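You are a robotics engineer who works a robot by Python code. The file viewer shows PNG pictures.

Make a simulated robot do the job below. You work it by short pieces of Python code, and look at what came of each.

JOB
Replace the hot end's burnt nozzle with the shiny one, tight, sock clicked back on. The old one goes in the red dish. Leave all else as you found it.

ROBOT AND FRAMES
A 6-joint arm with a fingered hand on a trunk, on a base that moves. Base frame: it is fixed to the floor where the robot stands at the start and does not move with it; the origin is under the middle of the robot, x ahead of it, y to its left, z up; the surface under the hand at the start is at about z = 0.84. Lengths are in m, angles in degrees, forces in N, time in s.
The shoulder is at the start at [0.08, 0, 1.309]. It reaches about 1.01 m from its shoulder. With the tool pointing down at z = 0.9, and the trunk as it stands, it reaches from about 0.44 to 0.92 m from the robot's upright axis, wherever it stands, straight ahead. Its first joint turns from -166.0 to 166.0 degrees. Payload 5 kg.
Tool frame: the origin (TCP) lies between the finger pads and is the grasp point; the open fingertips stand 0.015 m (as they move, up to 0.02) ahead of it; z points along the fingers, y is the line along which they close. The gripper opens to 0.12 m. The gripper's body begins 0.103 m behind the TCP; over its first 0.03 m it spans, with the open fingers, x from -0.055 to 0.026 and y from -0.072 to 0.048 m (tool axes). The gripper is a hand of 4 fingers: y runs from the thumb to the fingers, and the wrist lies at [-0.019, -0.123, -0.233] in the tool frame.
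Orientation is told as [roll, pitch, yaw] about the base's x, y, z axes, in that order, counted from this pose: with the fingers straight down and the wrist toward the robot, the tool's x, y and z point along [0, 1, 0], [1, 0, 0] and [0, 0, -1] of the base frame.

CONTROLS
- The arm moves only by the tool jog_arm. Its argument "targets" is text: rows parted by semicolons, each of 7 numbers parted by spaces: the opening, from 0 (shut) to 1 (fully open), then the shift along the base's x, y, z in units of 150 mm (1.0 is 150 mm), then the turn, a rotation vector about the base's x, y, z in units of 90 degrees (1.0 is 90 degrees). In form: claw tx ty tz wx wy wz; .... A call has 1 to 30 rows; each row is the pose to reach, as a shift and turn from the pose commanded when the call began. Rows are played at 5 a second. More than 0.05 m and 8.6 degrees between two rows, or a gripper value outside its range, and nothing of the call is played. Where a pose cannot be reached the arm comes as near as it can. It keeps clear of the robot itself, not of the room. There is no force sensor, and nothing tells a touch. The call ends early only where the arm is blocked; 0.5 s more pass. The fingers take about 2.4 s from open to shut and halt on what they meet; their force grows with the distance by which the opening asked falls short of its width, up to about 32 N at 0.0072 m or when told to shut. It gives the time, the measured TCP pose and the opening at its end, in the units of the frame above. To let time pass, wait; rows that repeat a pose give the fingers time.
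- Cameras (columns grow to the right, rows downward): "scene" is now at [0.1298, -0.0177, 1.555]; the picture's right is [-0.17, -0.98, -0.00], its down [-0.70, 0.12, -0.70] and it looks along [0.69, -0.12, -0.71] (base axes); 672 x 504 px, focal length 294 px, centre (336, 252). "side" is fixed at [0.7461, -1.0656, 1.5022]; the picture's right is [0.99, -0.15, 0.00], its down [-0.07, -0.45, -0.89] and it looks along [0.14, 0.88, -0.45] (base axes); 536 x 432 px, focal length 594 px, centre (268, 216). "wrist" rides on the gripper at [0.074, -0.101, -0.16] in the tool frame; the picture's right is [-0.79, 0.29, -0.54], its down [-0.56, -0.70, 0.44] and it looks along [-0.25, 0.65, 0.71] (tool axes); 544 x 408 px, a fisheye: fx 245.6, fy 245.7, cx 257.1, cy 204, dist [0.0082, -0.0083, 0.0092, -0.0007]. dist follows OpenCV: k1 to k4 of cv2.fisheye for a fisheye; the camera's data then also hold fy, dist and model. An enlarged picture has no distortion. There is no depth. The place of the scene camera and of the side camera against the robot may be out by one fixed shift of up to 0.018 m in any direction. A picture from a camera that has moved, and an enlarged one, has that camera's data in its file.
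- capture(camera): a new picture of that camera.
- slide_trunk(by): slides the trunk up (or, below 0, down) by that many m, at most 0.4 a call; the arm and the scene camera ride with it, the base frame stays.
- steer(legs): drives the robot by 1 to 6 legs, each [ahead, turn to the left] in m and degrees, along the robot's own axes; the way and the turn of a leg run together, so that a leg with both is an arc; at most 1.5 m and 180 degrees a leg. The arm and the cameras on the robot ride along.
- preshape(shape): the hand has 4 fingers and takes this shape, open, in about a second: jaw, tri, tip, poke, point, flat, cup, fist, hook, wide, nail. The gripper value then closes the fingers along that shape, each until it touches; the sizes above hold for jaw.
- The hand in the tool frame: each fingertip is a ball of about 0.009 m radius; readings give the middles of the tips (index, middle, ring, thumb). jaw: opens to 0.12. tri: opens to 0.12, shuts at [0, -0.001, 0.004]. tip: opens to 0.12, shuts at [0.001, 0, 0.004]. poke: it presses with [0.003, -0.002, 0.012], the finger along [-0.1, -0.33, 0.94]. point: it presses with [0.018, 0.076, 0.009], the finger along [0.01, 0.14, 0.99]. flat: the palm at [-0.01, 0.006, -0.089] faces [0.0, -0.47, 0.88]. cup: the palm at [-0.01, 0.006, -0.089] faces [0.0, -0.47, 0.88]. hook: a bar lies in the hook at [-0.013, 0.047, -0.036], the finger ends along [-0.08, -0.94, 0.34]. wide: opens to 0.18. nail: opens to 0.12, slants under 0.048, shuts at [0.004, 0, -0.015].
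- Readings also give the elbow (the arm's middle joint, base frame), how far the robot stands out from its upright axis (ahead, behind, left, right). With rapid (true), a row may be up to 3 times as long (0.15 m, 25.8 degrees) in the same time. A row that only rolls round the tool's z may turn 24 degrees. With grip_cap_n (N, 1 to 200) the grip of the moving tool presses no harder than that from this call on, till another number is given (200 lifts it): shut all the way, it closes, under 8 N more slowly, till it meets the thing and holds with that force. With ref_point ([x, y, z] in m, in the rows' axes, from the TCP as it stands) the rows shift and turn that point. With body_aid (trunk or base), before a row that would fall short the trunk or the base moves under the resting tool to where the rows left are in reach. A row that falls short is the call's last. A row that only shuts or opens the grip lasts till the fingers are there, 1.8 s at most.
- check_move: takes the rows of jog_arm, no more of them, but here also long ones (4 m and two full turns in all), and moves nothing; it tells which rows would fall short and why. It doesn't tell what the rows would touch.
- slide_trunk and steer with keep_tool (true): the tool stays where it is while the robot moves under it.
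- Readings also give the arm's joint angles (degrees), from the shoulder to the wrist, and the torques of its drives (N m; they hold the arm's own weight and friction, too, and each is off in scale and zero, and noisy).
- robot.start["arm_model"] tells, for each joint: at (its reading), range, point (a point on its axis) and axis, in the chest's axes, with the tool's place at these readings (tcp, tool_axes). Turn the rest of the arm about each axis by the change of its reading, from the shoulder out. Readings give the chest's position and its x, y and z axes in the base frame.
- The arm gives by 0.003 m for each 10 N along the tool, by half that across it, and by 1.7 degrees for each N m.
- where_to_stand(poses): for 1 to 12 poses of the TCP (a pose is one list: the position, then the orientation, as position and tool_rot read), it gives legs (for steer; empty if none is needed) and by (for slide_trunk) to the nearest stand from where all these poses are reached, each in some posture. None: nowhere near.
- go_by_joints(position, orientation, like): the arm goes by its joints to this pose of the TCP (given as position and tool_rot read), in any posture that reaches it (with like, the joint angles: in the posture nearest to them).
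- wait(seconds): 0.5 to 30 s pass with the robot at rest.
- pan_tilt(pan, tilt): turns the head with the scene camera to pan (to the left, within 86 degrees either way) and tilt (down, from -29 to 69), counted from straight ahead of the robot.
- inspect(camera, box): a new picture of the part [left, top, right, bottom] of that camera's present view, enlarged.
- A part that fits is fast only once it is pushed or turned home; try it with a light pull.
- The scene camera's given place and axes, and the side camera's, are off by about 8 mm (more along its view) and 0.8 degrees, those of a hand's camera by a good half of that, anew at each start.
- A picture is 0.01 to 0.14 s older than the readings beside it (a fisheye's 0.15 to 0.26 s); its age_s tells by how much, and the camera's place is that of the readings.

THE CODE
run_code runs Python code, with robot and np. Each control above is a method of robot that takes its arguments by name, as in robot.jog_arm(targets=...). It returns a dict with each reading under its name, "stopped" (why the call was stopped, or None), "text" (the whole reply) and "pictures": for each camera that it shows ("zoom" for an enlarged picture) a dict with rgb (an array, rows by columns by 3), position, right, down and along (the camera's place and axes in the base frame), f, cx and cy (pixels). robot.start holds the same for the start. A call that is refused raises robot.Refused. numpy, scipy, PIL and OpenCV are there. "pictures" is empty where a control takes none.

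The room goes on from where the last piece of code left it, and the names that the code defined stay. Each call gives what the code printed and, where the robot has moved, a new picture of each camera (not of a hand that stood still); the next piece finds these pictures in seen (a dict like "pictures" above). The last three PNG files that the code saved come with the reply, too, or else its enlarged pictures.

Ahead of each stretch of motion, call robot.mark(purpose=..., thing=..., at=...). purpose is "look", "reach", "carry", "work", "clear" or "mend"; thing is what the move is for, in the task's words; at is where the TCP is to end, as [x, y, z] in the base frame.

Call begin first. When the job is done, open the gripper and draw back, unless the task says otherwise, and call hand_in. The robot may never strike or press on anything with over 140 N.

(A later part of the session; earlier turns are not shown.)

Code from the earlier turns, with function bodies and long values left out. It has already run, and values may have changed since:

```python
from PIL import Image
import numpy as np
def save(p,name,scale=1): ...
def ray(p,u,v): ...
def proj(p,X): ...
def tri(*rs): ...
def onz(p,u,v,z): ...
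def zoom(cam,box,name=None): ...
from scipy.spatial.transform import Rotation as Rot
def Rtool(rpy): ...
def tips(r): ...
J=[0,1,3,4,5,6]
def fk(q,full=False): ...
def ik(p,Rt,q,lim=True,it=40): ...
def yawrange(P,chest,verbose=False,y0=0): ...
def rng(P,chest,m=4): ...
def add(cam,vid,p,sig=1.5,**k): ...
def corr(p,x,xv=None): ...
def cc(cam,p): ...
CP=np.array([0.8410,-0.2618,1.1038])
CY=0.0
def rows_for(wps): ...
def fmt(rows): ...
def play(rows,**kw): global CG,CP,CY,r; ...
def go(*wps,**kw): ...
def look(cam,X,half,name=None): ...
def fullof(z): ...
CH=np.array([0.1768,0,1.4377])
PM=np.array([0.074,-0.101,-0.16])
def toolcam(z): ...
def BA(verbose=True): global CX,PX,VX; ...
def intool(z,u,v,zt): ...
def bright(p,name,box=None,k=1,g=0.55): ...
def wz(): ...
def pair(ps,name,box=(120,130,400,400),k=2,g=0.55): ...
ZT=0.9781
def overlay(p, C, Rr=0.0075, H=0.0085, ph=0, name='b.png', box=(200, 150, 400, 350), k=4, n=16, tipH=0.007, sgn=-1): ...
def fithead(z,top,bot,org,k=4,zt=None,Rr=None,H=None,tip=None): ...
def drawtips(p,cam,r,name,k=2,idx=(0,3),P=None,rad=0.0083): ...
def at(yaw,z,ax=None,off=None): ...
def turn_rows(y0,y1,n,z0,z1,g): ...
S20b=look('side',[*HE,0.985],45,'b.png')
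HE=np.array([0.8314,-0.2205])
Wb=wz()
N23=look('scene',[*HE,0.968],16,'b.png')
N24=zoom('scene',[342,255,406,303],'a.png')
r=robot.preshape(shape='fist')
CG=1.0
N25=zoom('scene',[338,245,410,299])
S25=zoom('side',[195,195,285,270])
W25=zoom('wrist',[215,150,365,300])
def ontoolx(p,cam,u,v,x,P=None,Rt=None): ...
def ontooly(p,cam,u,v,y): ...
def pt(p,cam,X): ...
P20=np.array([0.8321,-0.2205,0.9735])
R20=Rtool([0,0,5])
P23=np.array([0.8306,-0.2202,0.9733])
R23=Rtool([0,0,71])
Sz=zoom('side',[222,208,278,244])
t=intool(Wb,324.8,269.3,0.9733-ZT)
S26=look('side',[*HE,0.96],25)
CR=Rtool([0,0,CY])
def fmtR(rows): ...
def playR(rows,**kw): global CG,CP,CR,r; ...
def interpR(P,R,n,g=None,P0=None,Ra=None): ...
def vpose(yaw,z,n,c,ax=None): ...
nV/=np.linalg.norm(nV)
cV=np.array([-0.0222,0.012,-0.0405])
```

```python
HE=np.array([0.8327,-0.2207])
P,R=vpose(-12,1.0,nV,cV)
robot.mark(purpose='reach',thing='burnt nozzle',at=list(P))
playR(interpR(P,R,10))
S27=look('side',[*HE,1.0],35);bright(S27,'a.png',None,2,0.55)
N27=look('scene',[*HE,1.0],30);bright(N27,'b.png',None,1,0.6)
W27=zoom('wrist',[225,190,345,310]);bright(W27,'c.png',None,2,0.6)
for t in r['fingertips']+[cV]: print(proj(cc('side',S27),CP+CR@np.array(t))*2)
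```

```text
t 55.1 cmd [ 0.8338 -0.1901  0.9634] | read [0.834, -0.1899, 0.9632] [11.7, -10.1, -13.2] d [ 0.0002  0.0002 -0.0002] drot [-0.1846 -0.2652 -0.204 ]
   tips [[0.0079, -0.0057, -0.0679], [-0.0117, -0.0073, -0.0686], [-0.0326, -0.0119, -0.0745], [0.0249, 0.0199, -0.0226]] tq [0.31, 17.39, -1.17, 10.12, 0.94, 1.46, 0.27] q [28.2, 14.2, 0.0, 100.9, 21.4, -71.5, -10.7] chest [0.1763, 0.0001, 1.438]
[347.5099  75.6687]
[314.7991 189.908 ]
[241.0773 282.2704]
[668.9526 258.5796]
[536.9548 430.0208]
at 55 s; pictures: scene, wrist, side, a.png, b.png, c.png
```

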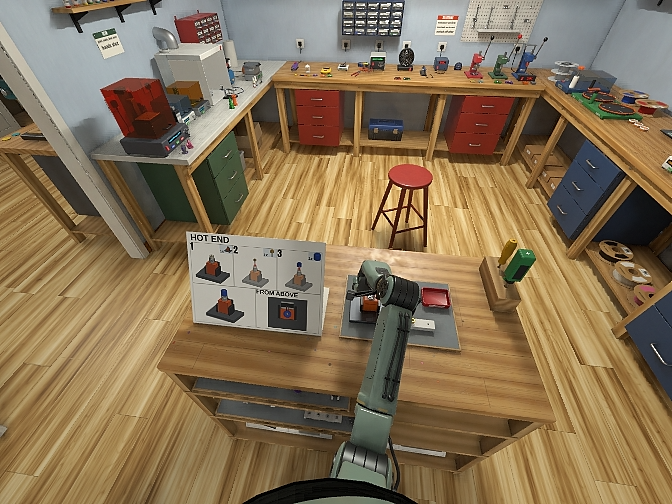

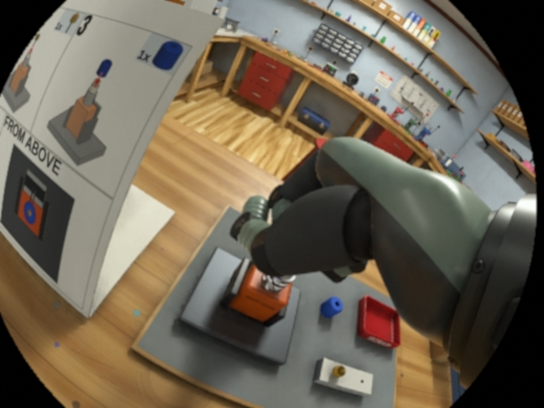

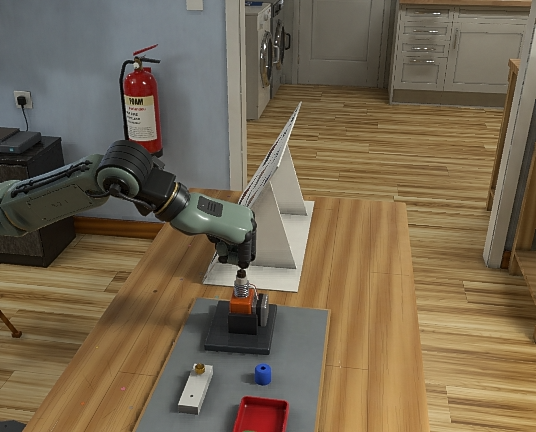

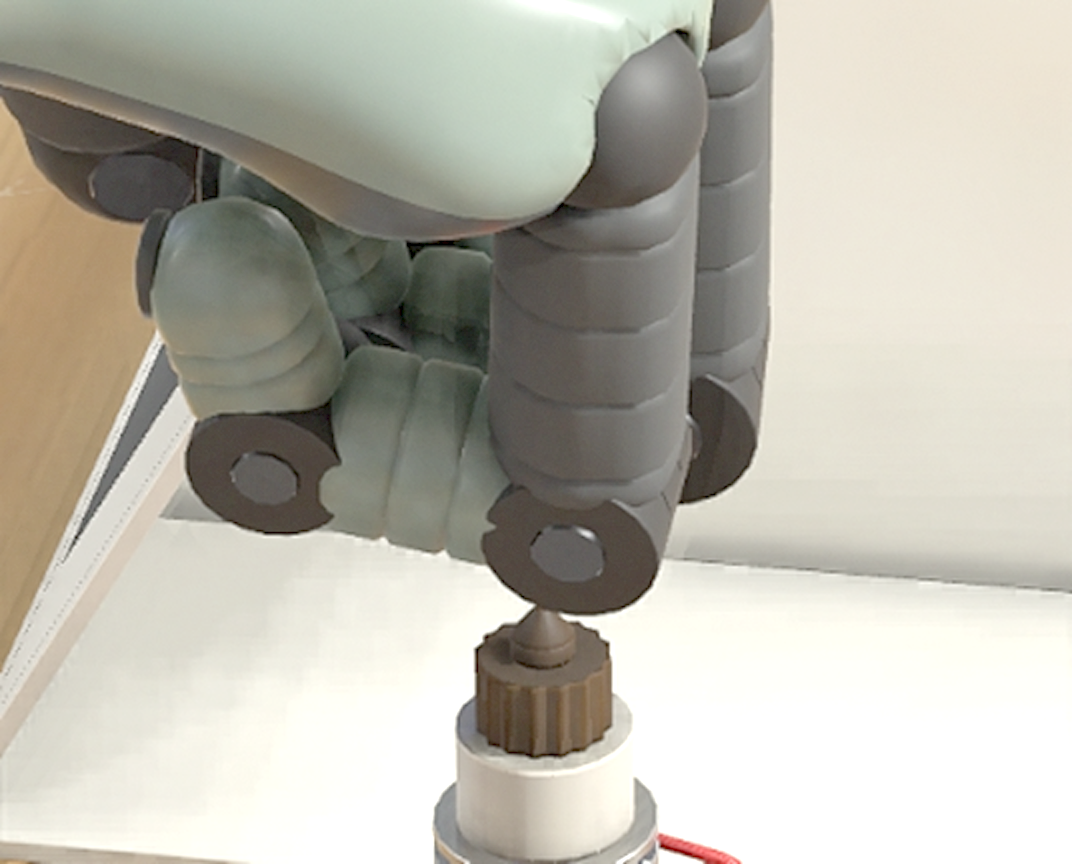

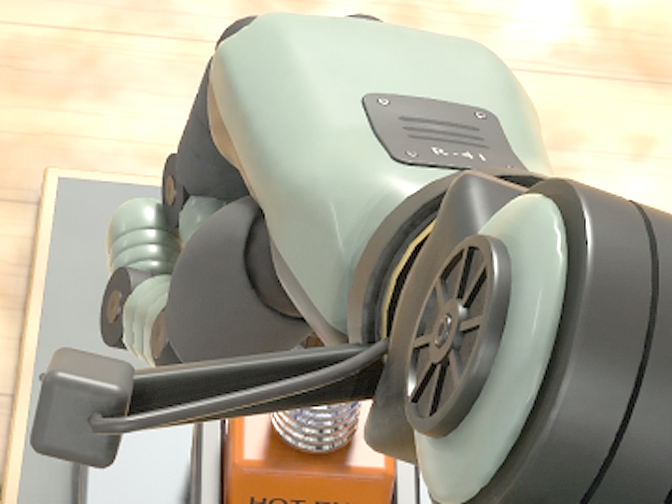

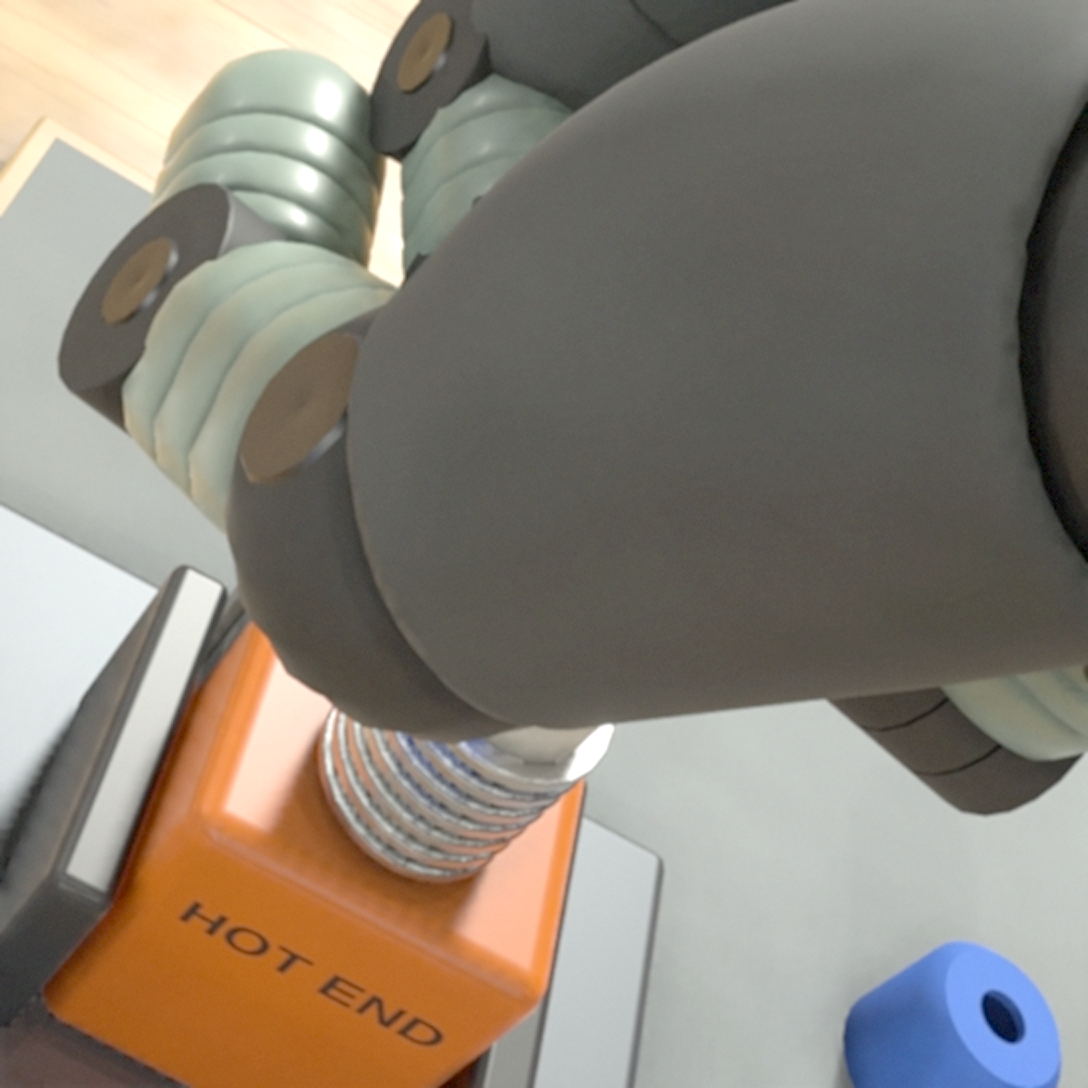

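```python
rD=ontoolx(S27,'side',132.5,238.5,-0.0435,CP,CR);rP=ontoolx(S27,'side',283,276,-0.044,CP,CR);mP=ontoolx(S27,'side',333,220,-0.0222,CP,CR)
print(rD,rP,mP,np.linalg.norm(rD-rP))
print('ring tip seen',ontoolx(S27,'side',119,137,-0.0326,CP,CR))
print('index PIP',onz(cc('wrist',toolcam(W27)),212,26,-0.037),[ (lambda o,d:o+d*(x-o[0])/d[0])(*ray(cc('wrist',toolcam(W27)),212,26)) for x in (0.020,0.022)])
print('ring tip wrist',proj(cc('wrist',toolcam(W27)),r['fingertips'][2])*2, 'DIP ends',proj(cc('wrist',toolcam(W27)),rD)*2,proj(cc('wrist',toolcam(W27)),rD+[0.02,0,0])*2)
print('ring MCP',ontoolx(S27,'side',322,60,-0.0335,CP,CR))
```

```text
[-0.0435 -0.0123 -0.0567] [-0.044   0.0172 -0.0422] [-0.0222  0.0255 -0.0371] 0.032829503279546556
ring tip seen [-0.0326 -0.012  -0.0757]
index PIP [ 0.0214  0.0276 -0.037 ] [array([ 0.02  ,  0.0309, -0.0338]), array([ 0.022 ,  0.0259, -0.0386])]
ring tip wrist [1151.7958  591.4957] DIP ends [1059.4369  722.5833] [882.6433 599.0666]
ring MCP [-0.0335  0.0347 -0.0911]
at 55 s; pictures: none, as the robot has not moved
```

```python
nV=np.array([-0.04,-0.441,0.897]);nV/=np.linalg.norm(nV);cV=np.array([-0.0224,0.0055,-0.0474])
qq=r['joint angles']
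for y in (-30,-15,0,15,30,45):
    P,R=vpose(y,0.975,nV,cV);qq,e=ik(P-CH,R,qq);print(y,P,np.round(qq[J]),round(e,4),'cam',P+R@PM,'elbow',fk(qq,True)[2][2]+CH,'wrist',fk(qq,True)[2][4]+CH)
P,R=vpose(-15,0.995,nV,cV)
rows=interpR(P,R,3)
P2,R2=vpose(-15,0.984,nV,cV)
rows+=interpR(P2,R2,2,P0=P,Ra=R)
playR(rows);r0=r
S28=look('side',[*HE,0.985],35);bright(S28,'a.png',None,2,0.55)
W28=zoom('wrist',[245,200,365,320]);bright(W28,'c.png',None,2,0.6)
print(proj(cc('side',S28),CP+CR@cV)*2)
```

```text
-30 [ 0.8585 -0.2075  0.931 ] [ 17.   6.  98. -15. -43.  19.] 0.0 cam [ 0.7526 -0.0673  1.0329] elbow [ 0.3367 -0.0247  1.0376] wrist [ 0.6603 -0.125   1.0849]
-15 [ 0.8542 -0.2013  0.931 ] [ 24.   6.  98.  14. -43. -13.] 0.0 cam [ 0.7156 -0.0932  1.0329] elbow [ 0.3324 -0.0339  1.0374] wrist [ 0.6414 -0.1729  1.0849]
0 [ 0.8485 -0.1964  0.931 ] [ 31.   9.  95.  38. -51. -39.] 0.0 cam [ 0.6866 -0.1279  1.0329] elbow [ 0.3435 -0.0512  1.0415] wrist [ 0.6355 -0.224   1.0849]
15 [ 0.8416 -0.1931  0.931 ] [ 35.  14.  88.  52. -64. -57.] 0.0 cam [ 0.6675 -0.1689  1.0329] elbow [ 0.3657 -0.0774  1.0514] wrist [ 0.6431 -0.2749  1.0849]
30 [ 0.8342 -0.1918  0.931 ] [ 38.  20.  79.  60. -77. -70.] 0.0 cam [ 0.6598 -0.2134  1.0329] elbow [ 0.3957 -0.1099  1.0693] wrist [ 0.6636 -0.3221  1.0849]
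45 [ 0.8266 -0.1924  0.931 ] [ 40.  28.  66.  63. -89. -82.] 0.0 cam [ 0.6638 -0.2584  1.0329] elbow [ 0.432  -0.1447  1.098 ] wrist [ 0.6956 -0.3624  1.0849]
t 56.4 cmd [ 0.8542 -0.2013  0.94  ] | read [0.8545, -0.2018, 0.9403] [2.3, -26.1, -15.5] d [ 0.0003 -0.0005  0.0003] drot [-0.2036  0.1168 -0.0183]
   tips [[0.0079, -0.0057, -0.0679], [-0.0117, -0.0073, -0.0686], [-0.0326, -0.0119, -0.0745], [0.0249, 0.0199, -0.0226]] tq [1.57, 14.26, 0.36, 10.37, 0.22, 1.64, 0.12] q [24.0, 6.6, 0.0, 99.4, 13.6, -44.0, -12.3] chest [0.1765, -0.0003, 1.438]
[539.1253 442.1529]
at 56 s; pictures: scene, wrist, side, a.png, c.png
```

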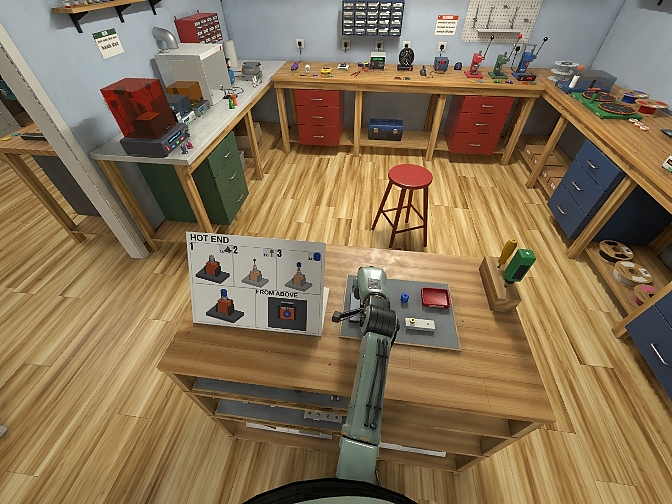

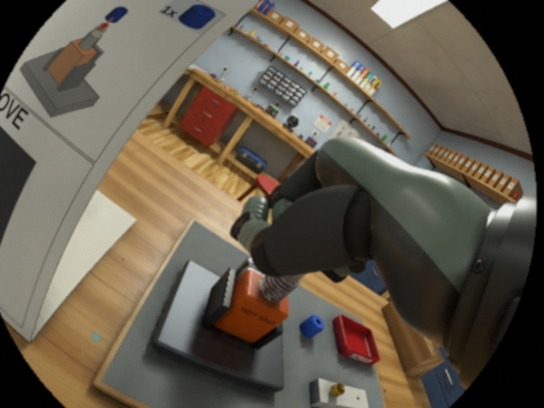

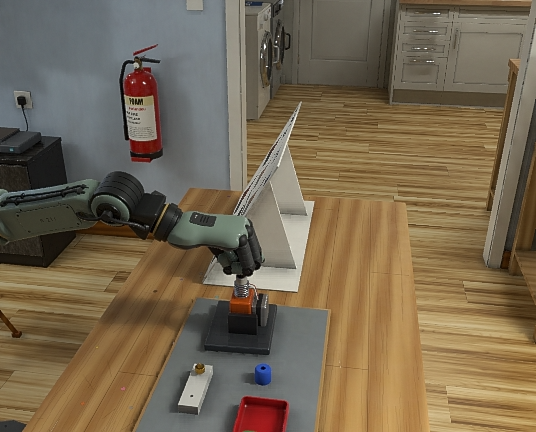

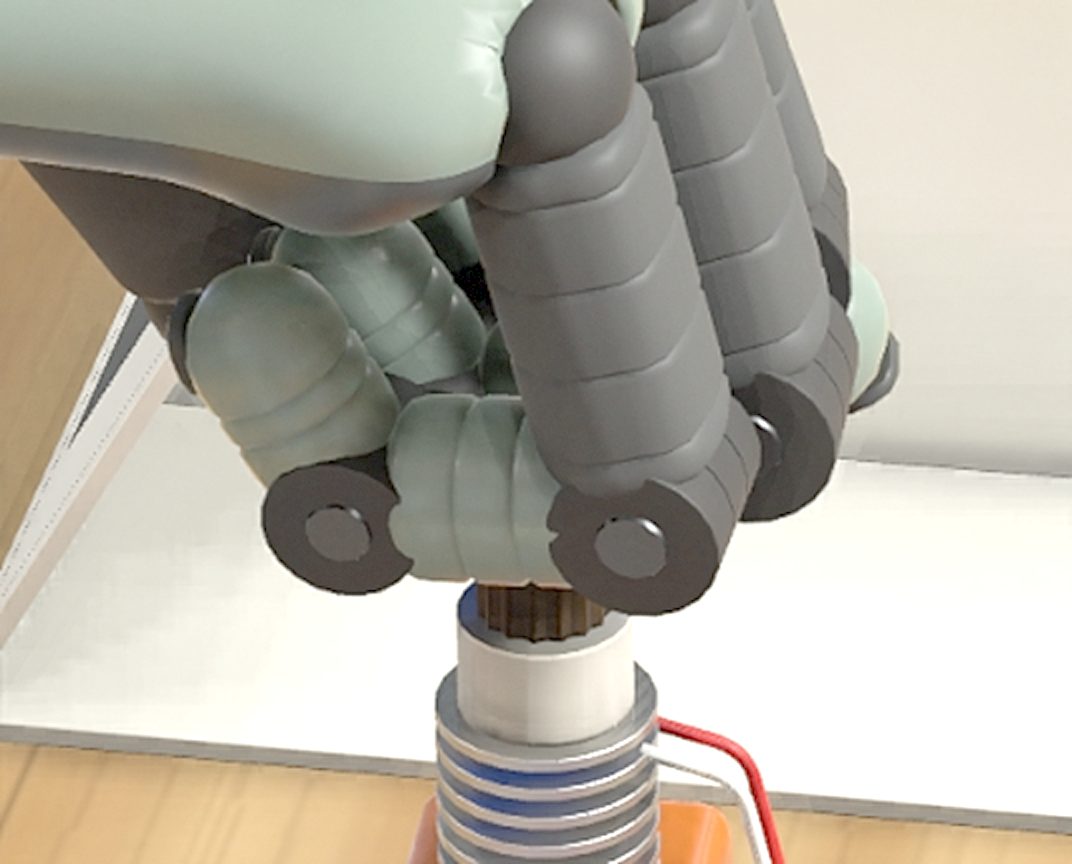

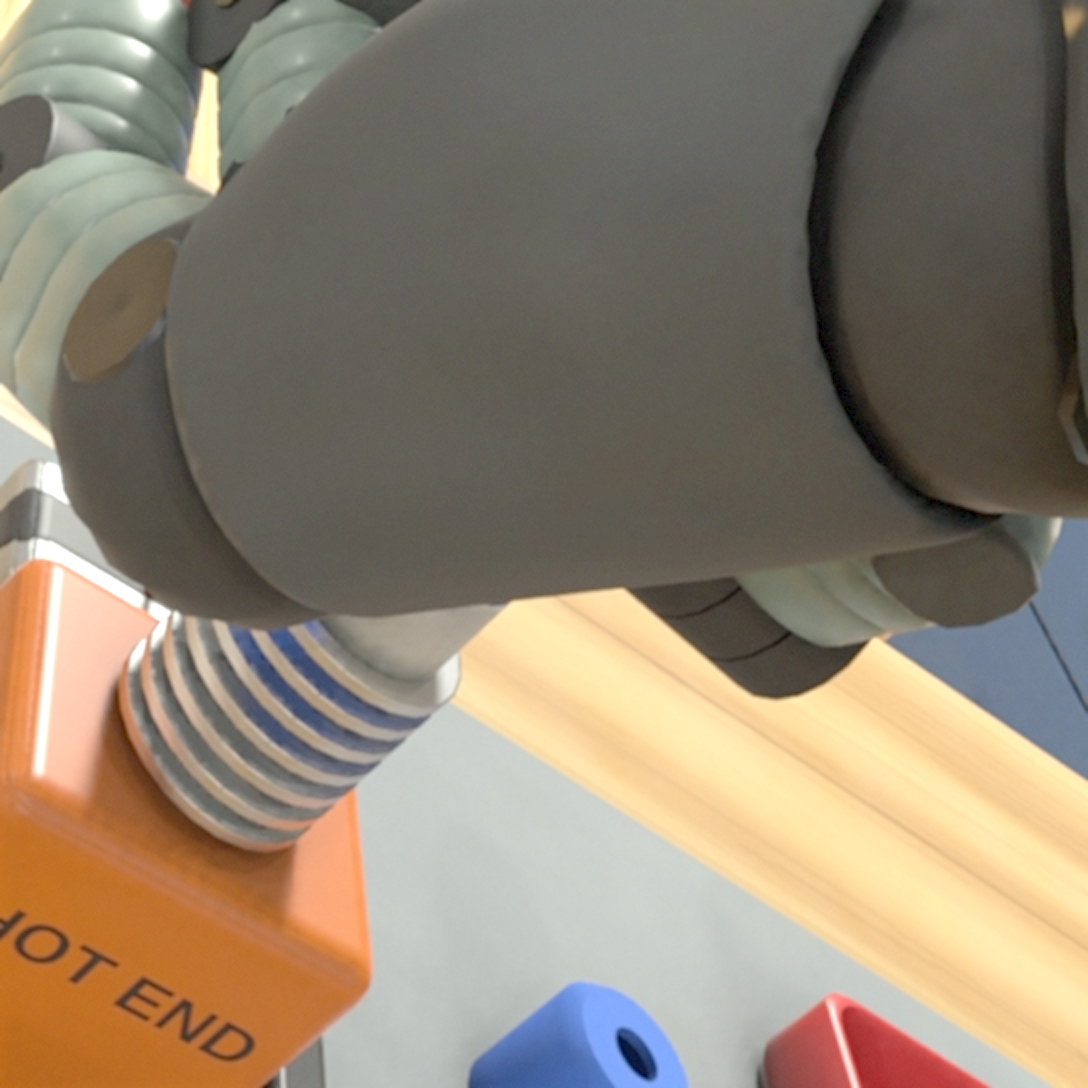

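```python
def force(r,r0,c=None):
    pc,Rc,ps,axs=fk(np.array(r['joint angles']),True)
    if c is not None: pc=pc+Rc@c
    Jm=np.array([np.cross(a,pc-o) for o,a in zip(ps,axs)])
    dt=(np.array(r['joint torques'])-np.array(r0['joint torques']))[J]; w=1/np.array([0.7,0.9,0.7,0.15,0.3,0.08])
    F=np.linalg.lstsq(Jm*w[:,None],-dt*w,rcond=None)[0]; print('force on hand',np.round(F,1),'res',np.round(dt+Jm@F,2)); return F
robot.mark(purpose='work',thing='burnt nozzle',at=list(vpose(25,0.968,nV,cV)[0]))
P,R=vpose(-15,0.970,nV,cV)
playR(interpR(P,R,4));force(r,r0,cV)
S29=look('side',[*HE,0.985],35);bright(S29,'a.png',None,2,0.55)
```

```text
t 57.7 cmd [ 0.8542 -0.2013  0.926 ] | read [0.8552, -0.2004, 0.9372] [1.5, -26.4, -15.3] d [0.001  0.0009 0.0112] drot [-0.9748  0.0183 -0.1731]
   tips [[0.0079, -0.0057, -0.0679], [-0.012, -0.0084, -0.07], [-0.0326, -0.0119, -0.0745], [0.0249, 0.0199, -0.0226]] tq [0.97, 3.67, -0.29, 2.39, -0.61, -1.95, 0.21] q [23.7, 6.7, 0.0, 98.5, 13.0, -42.9, -12.4] chest [0.1731, 0.0011, 1.4381]
force on hand [ 3.5 -0.4 15.5] res [-1.13  0.53  0.47 -0.23 -0.27  0.05]
at 58 s; pictures: scene, wrist, side, a.png
```

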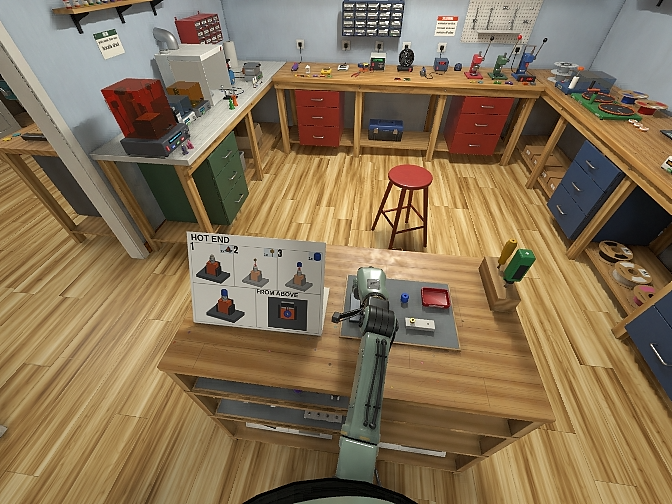

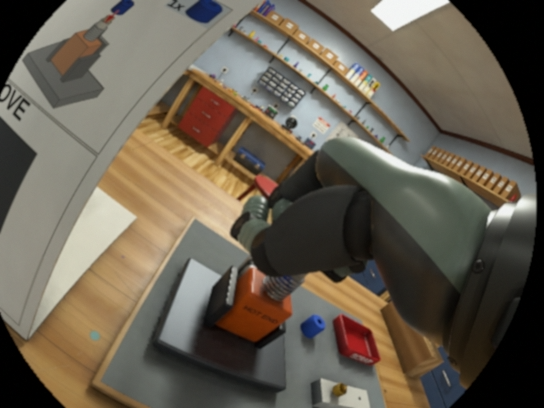

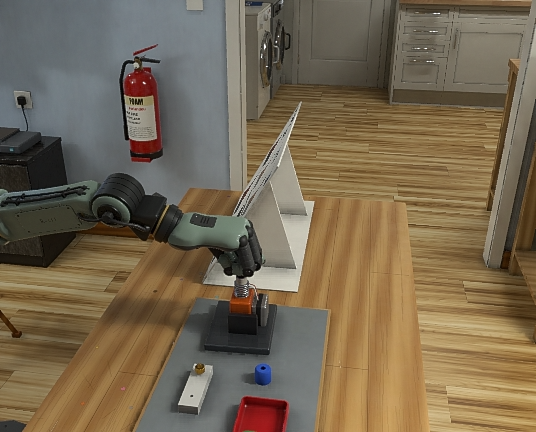

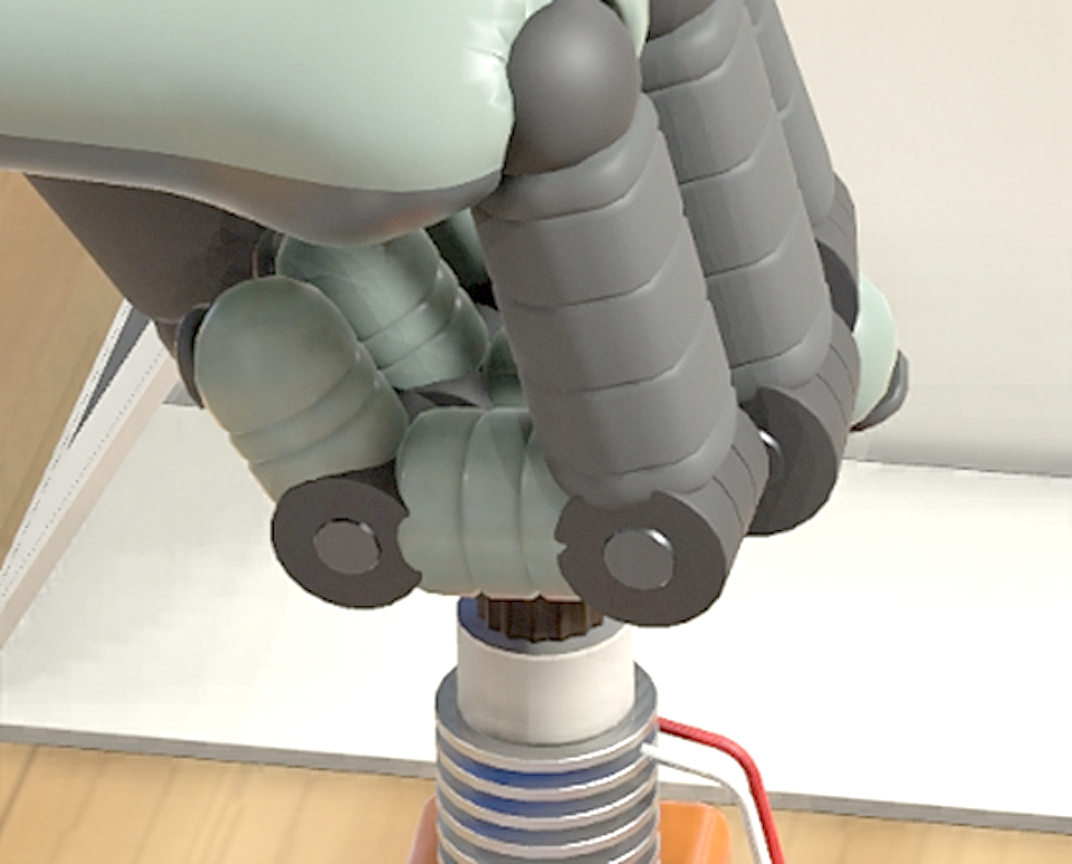

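```python
P,R=vpose(-15,0.956,nV,cV)
playR(interpR(P,R,4));force(r,r0,cV)
S30=look('side',[*HE,0.985],35);bright(S30,'a.png',None,2,0.55)
print('groove',np.array(r['position'])+Rtool(r['tool_rot'])@cV)
```

```text
t 59.0 cmd [ 0.8542 -0.2013  0.912 ] | read [0.8551, -0.2014, 0.9365] [0.6, -26.9, -15.1] d [ 0.0009 -0.0001  0.0245] drot [-1.8817 -0.2529 -0.3792]
   tips [[0.0079, -0.0057, -0.0679], [-0.012, -0.0084, -0.07], [-0.0326, -0.0119, -0.0745], [0.0249, 0.0199, -0.0226]] tq [3.63, -7.51, 0.4, -9.69, -1.71, -6.04, 0.04] q [23.5, 6.7, 0.0, 97.9, 12.2, -41.9, -12.4] chest [0.1721, 0.0033, 1.4388]
force on hand [-0.6  5.1 38.8] res [-0.79  1.14  0.55 -0.15 -0.62 -0.13]
groove [ 0.8333 -0.2192  0.981 ]
at 59 s; pictures: scene, wrist, side, a.png
```

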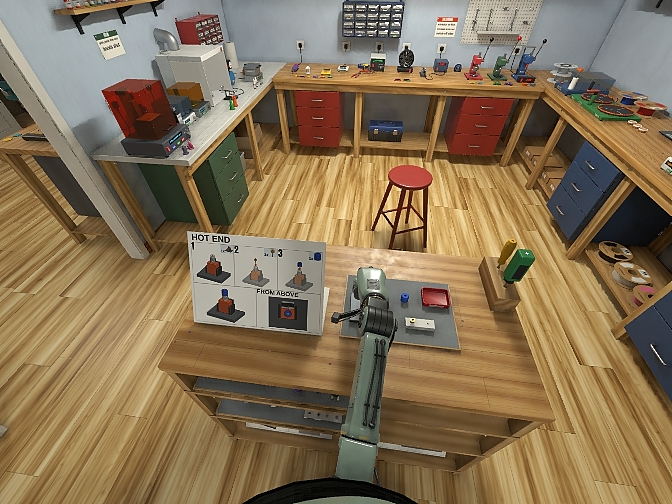

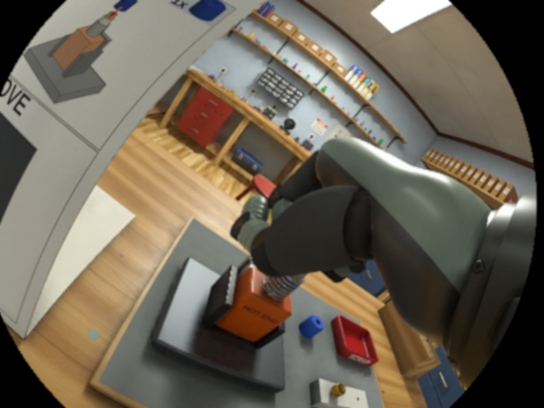

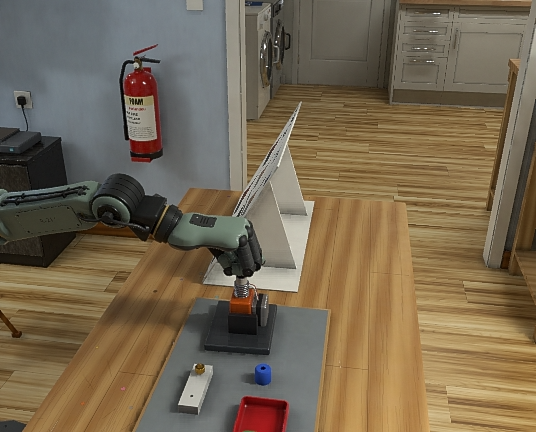

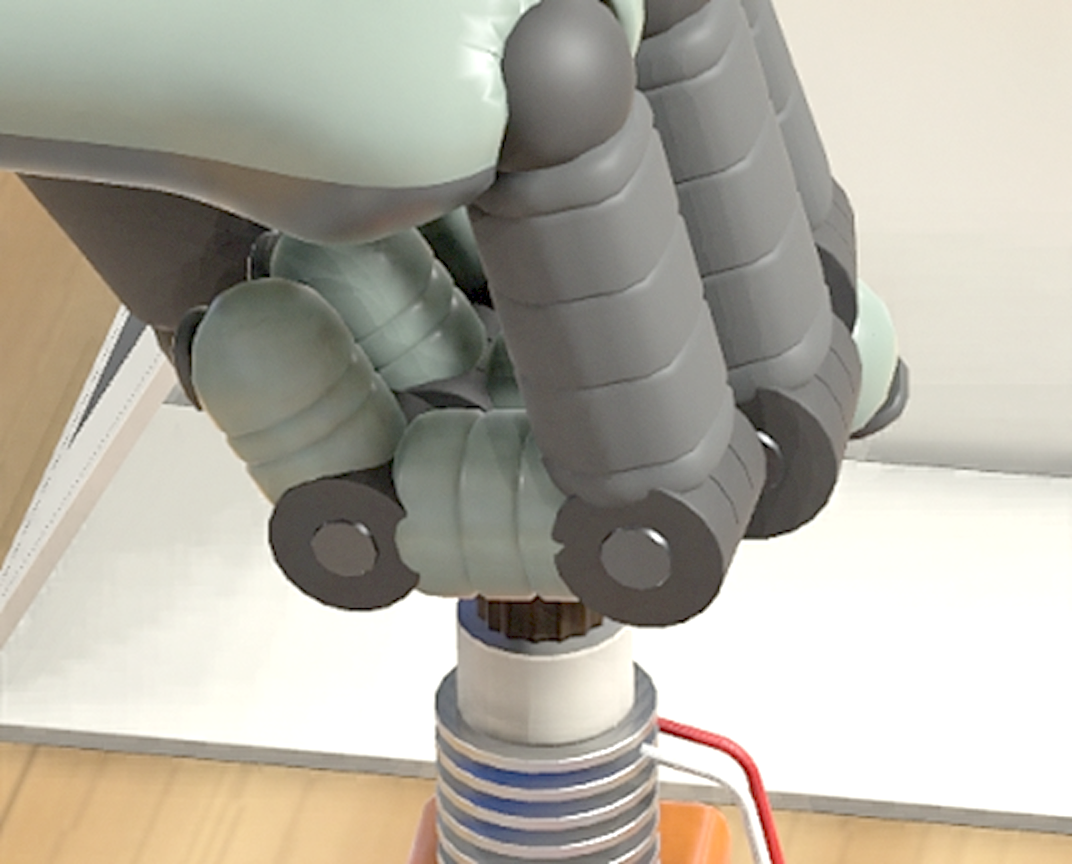

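```python
rows=[(1.0,*vpose(-15+8.45*i,0.956,nV,cV)) for i in range(1,5)]
playR(rows);force(r,r0,cV)
S31=look('side',[*HE,0.985],35);bright(S31,'a.png',None,2,0.55)
Image.fromarray(np.hstack([bright(s,None,(210,280,340,350),6) for s in (S30,S31)])).save('b.png')
print('groove',np.array(r['position'])+Rtool(r['tool_rot'])@cV)
```

```text
t 60.3 cmd [ 0.8398 -0.1926  0.912 ] | read [0.841, -0.1907, 0.9368] [-0.2, -26.5, 19.0] d [0.0012 0.0019 0.0248] drot [-2.2296 -1.1113 -0.428 ]
   tips [[0.0079, -0.0057, -0.0679], [-0.0132, -0.0094, -0.0682], [-0.0333, -0.0124, -0.0753], [0.0249, 0.0199, -0.0226]] tq [6.32, -3.19, -0.19, -8.61, -6.24, -1.6, -0.05] q [35.6, 14.9, 0.0, 87.2, 52.9, -65.6, -60.9] chest [0.1701, 0.0033, 1.4374]
force on hand [-0.3  6.6 37.1] res [ 0.98  2.88 -2.33  0.12 -0.8  -0.21]
groove [ 0.8329 -0.217   0.9817]
at 60 s; pictures: scene, wrist, side, a.png, b.png
```

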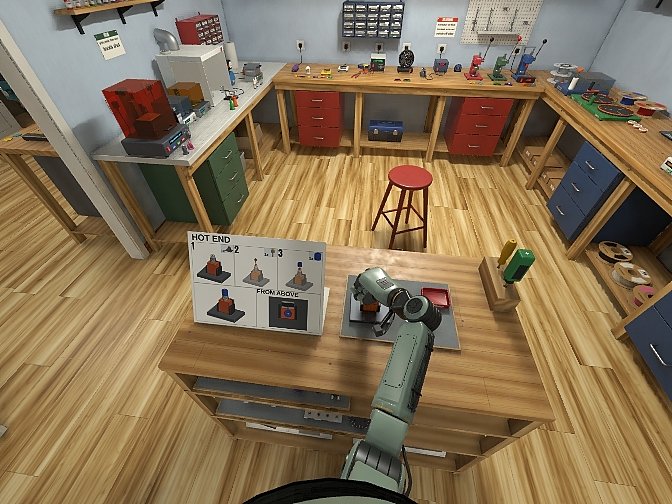

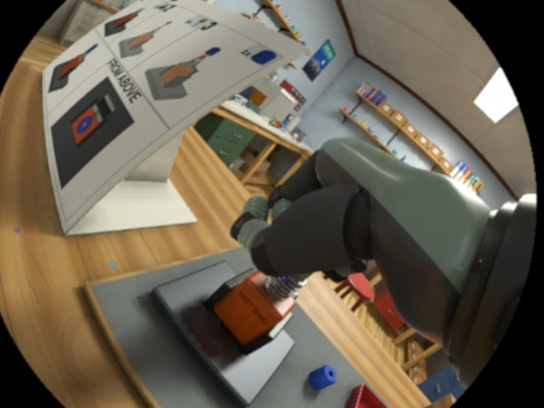

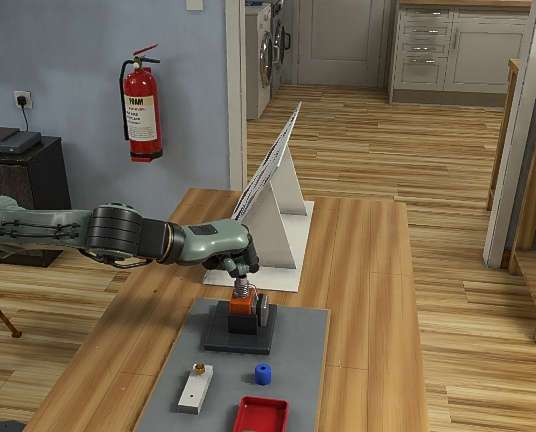

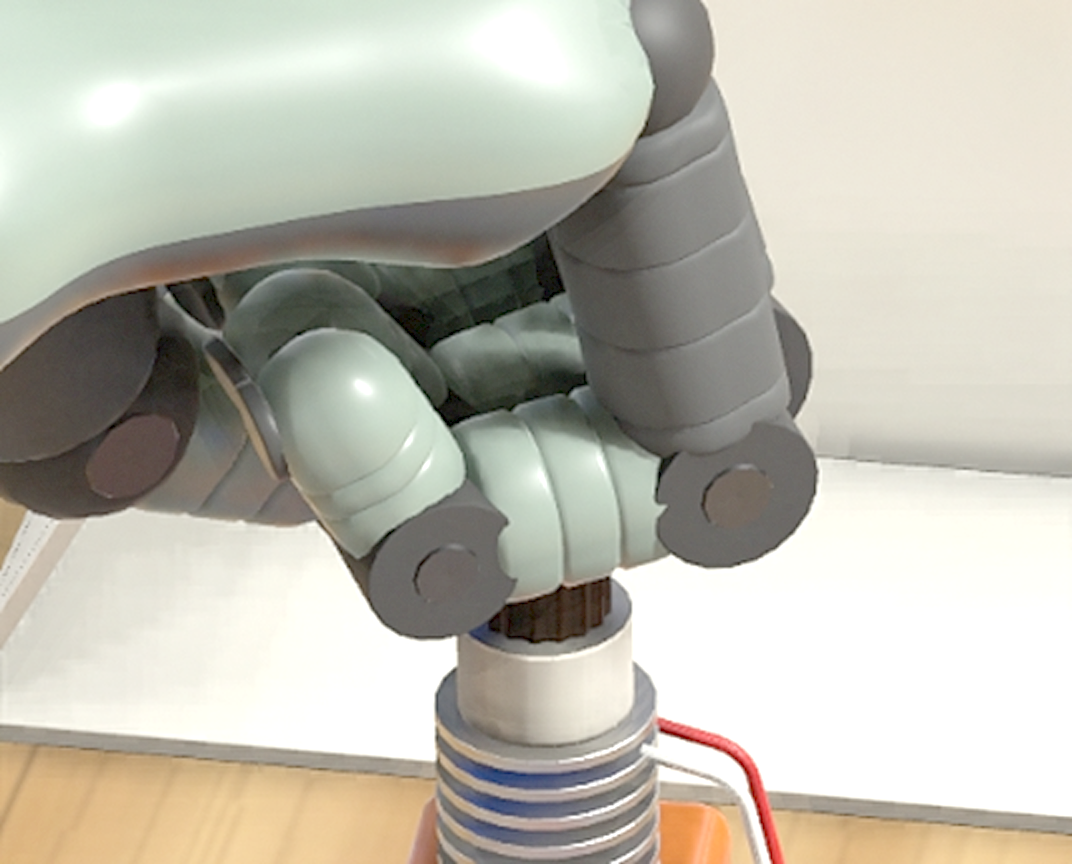

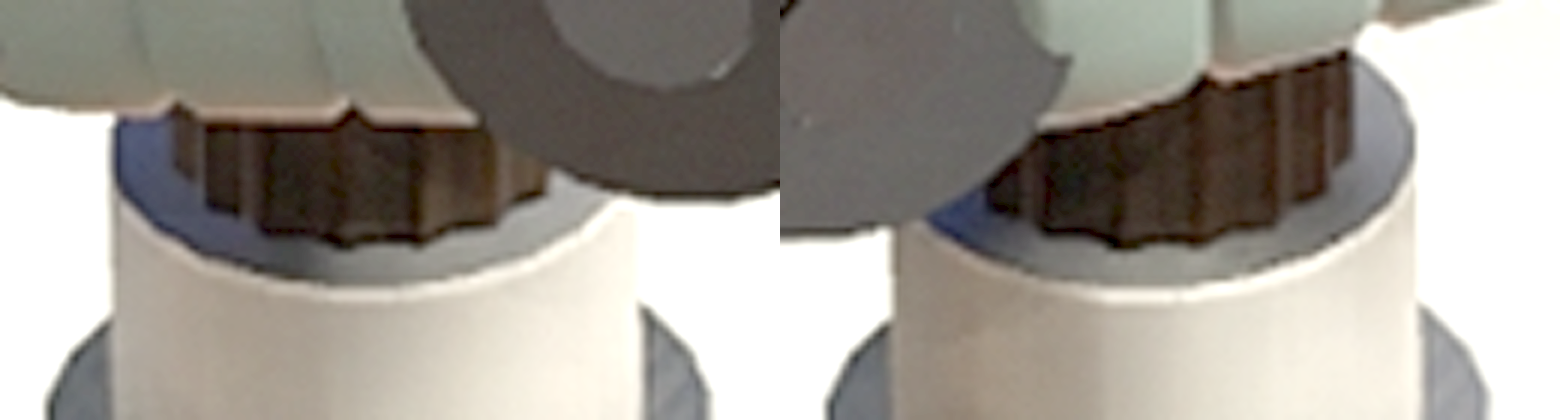

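```python
cV2=cV+np.array([-0.0035,0,0])
rows=[(1.0,*vpose(18.8-8.45*i,0.956,nV,cV2)) for i in range(1,5)]
playR(rows);force(r,r0,cV2)
S32=look('side',[*HE,0.985],35);bright(S32,'a.png',None,2,0.55)
Image.fromarray(np.hstack([bright(s,None,(210,280,340,350),6) for s in (S31,S32)])).save('b.png')
print('groove',np.array(r['position'])+Rtool(r['tool_rot'])@cV2)
```

```text
t 61.6 cmd [ 0.8551 -0.1979  0.9121] | read [0.8563, -0.1994, 0.9379] [0.5, -27.0, -14.8] d [ 0.0012 -0.0015  0.0258] drot [-1.9928 -0.3311 -0.1255]
   tips [[0.0079, -0.0057, -0.0679], [-0.0126, -0.0121, -0.0691], [-0.0323, -0.0114, -0.0741], [0.0249, 0.0199, -0.0226]] tq [2.59, -6.82, -0.58, -9.59, -1.07, -5.48, 0.04] q [23.1, 6.5, 0.0, 98.0, 11.9, -41.7, -12.4] chest [0.1711, 0.003, 1.4389]
force on hand [-3.6  3.9 38.2] res [-0.42  0.37  0.21 -0.04 -0.32 -0.26]
groove [ 0.8336 -0.2206  0.9824]
at 62 s; pictures: scene, wrist, side, a.png, b.png
```

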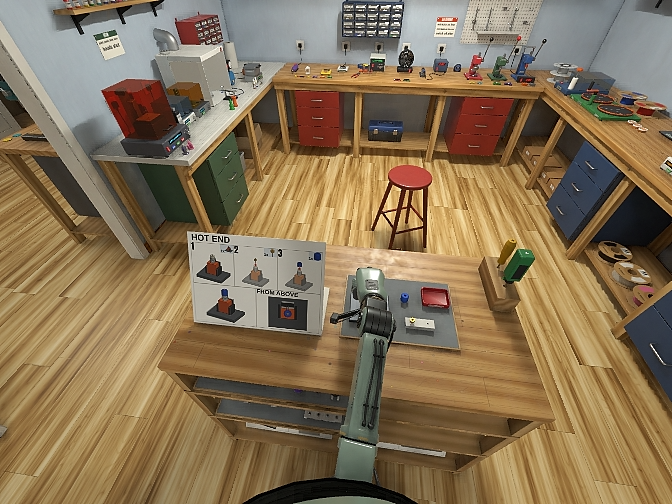

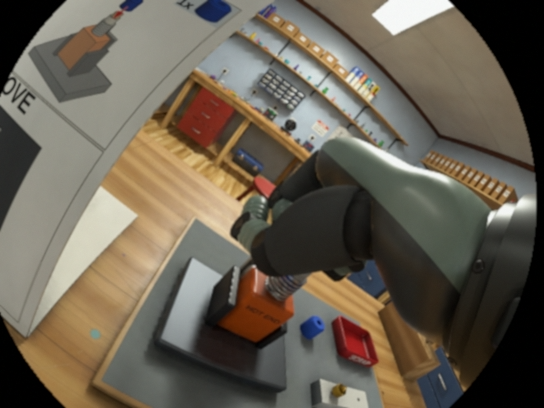

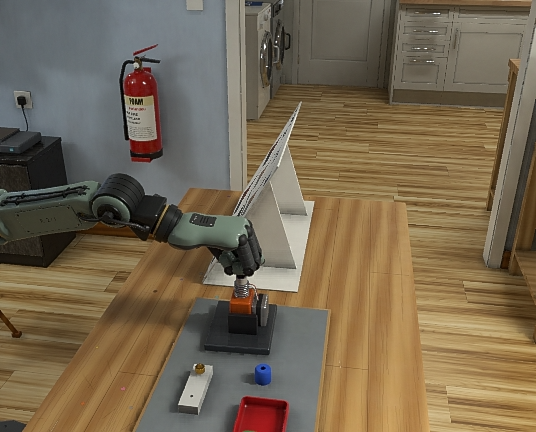

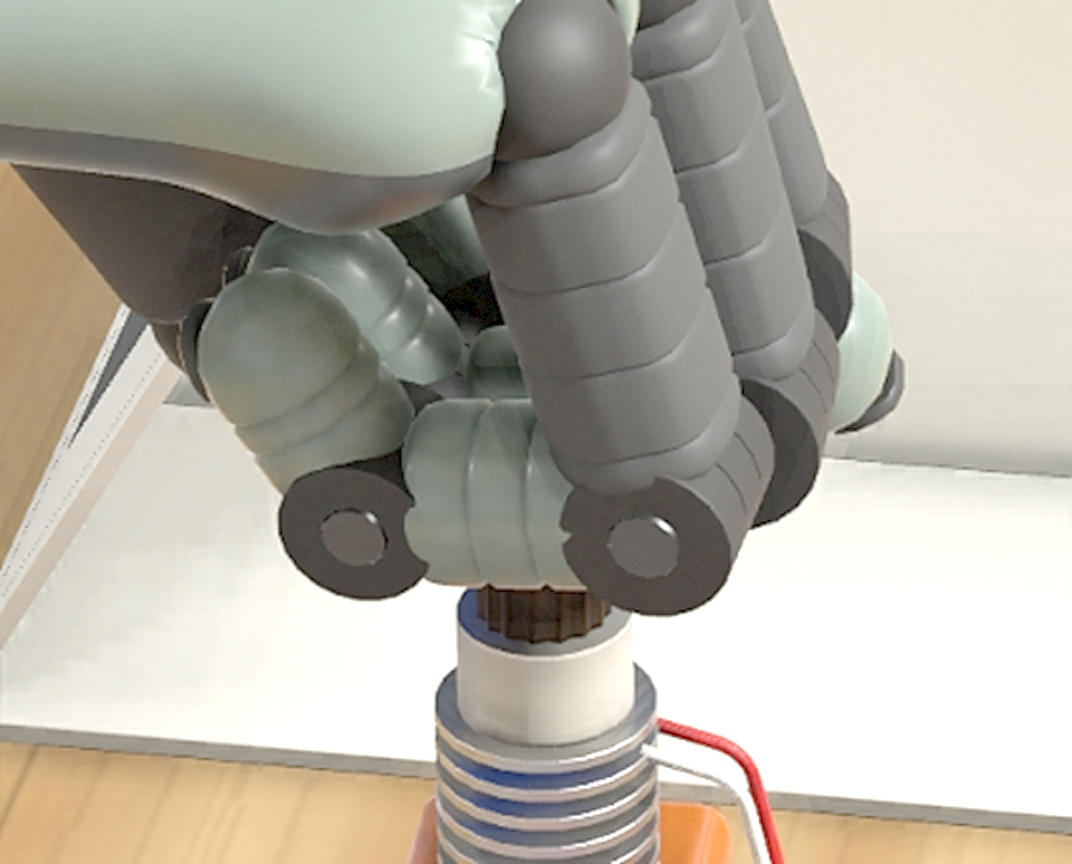

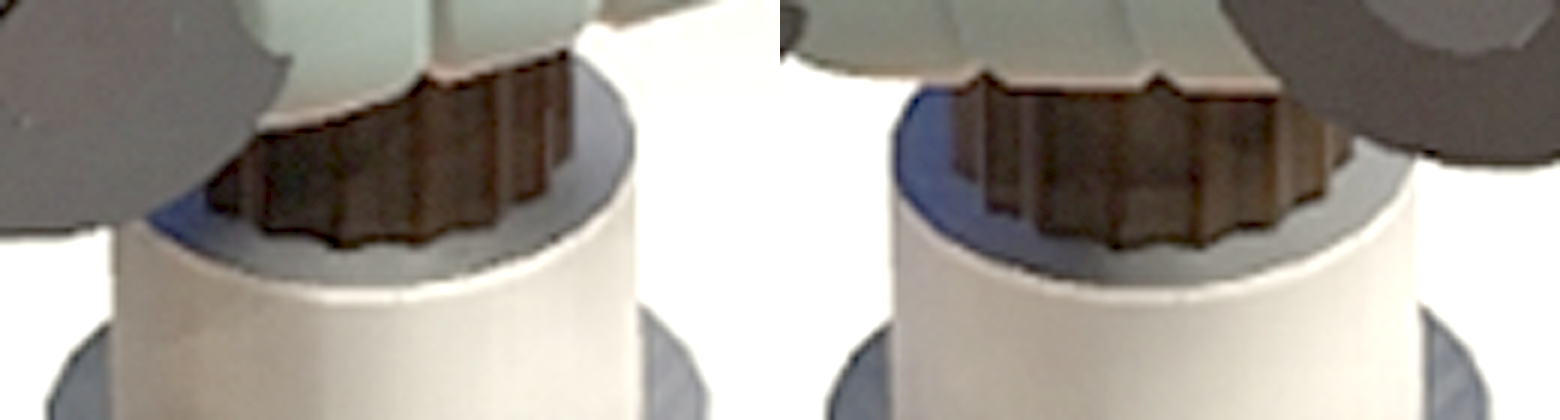

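```python
zs=[0.952,0.948]+[0.948]*5
rows=[(1.0,*vpose(-15+8.2*(i+1),zs[i],nV,cV2)) for i in range(7)]
playR(rows);force(r,r0,cV2)
S33=look('side',[*HE,0.985],35);bright(S33,'a.png',None,2,0.55)
Image.fromarray(np.hstack([bright(s,None,(210,280,340,350),6) for s in (S32,S33)])).save('b.png')
N33=look('scene',[*HE,0.98],25);bright(N33,'c.png',None,1,0.6)
print('groove',np.array(r['position'])+Rtool(r['tool_rot'])@cV2)
```

```text
t 63.5 cmd [ 0.8255 -0.1896  0.9041] | read [0.828, -0.1926, 0.9351] [-1.8, -25.6, 43.6] d [ 0.0025 -0.003   0.031 ] drot [-3.2564 -2.2464 -0.1075]
   tips [[0.0079, -0.0057, -0.0679], [-0.0127, -0.0081, -0.0679], [-0.0331, -0.0114, -0.0761], [0.0249, 0.0199, -0.0226]] tq [3.2, -9.76, -0.31, -11.78, -9.48, -1.16, 0.14] q [39.0, 26.1, 0.0, 70.2, 61.6, -85.2, -81.6] chest [0.1696, 0.0023, 1.4386]
force on hand [ 2.4  2.  48.5] res [-0.07  4.99 -3.72 -0.07 -0.99 -0.28]
groove [ 0.8333 -0.2212  0.9809]
at 64 s; pictures: scene, wrist, side, a.png, b.png, c.png
```

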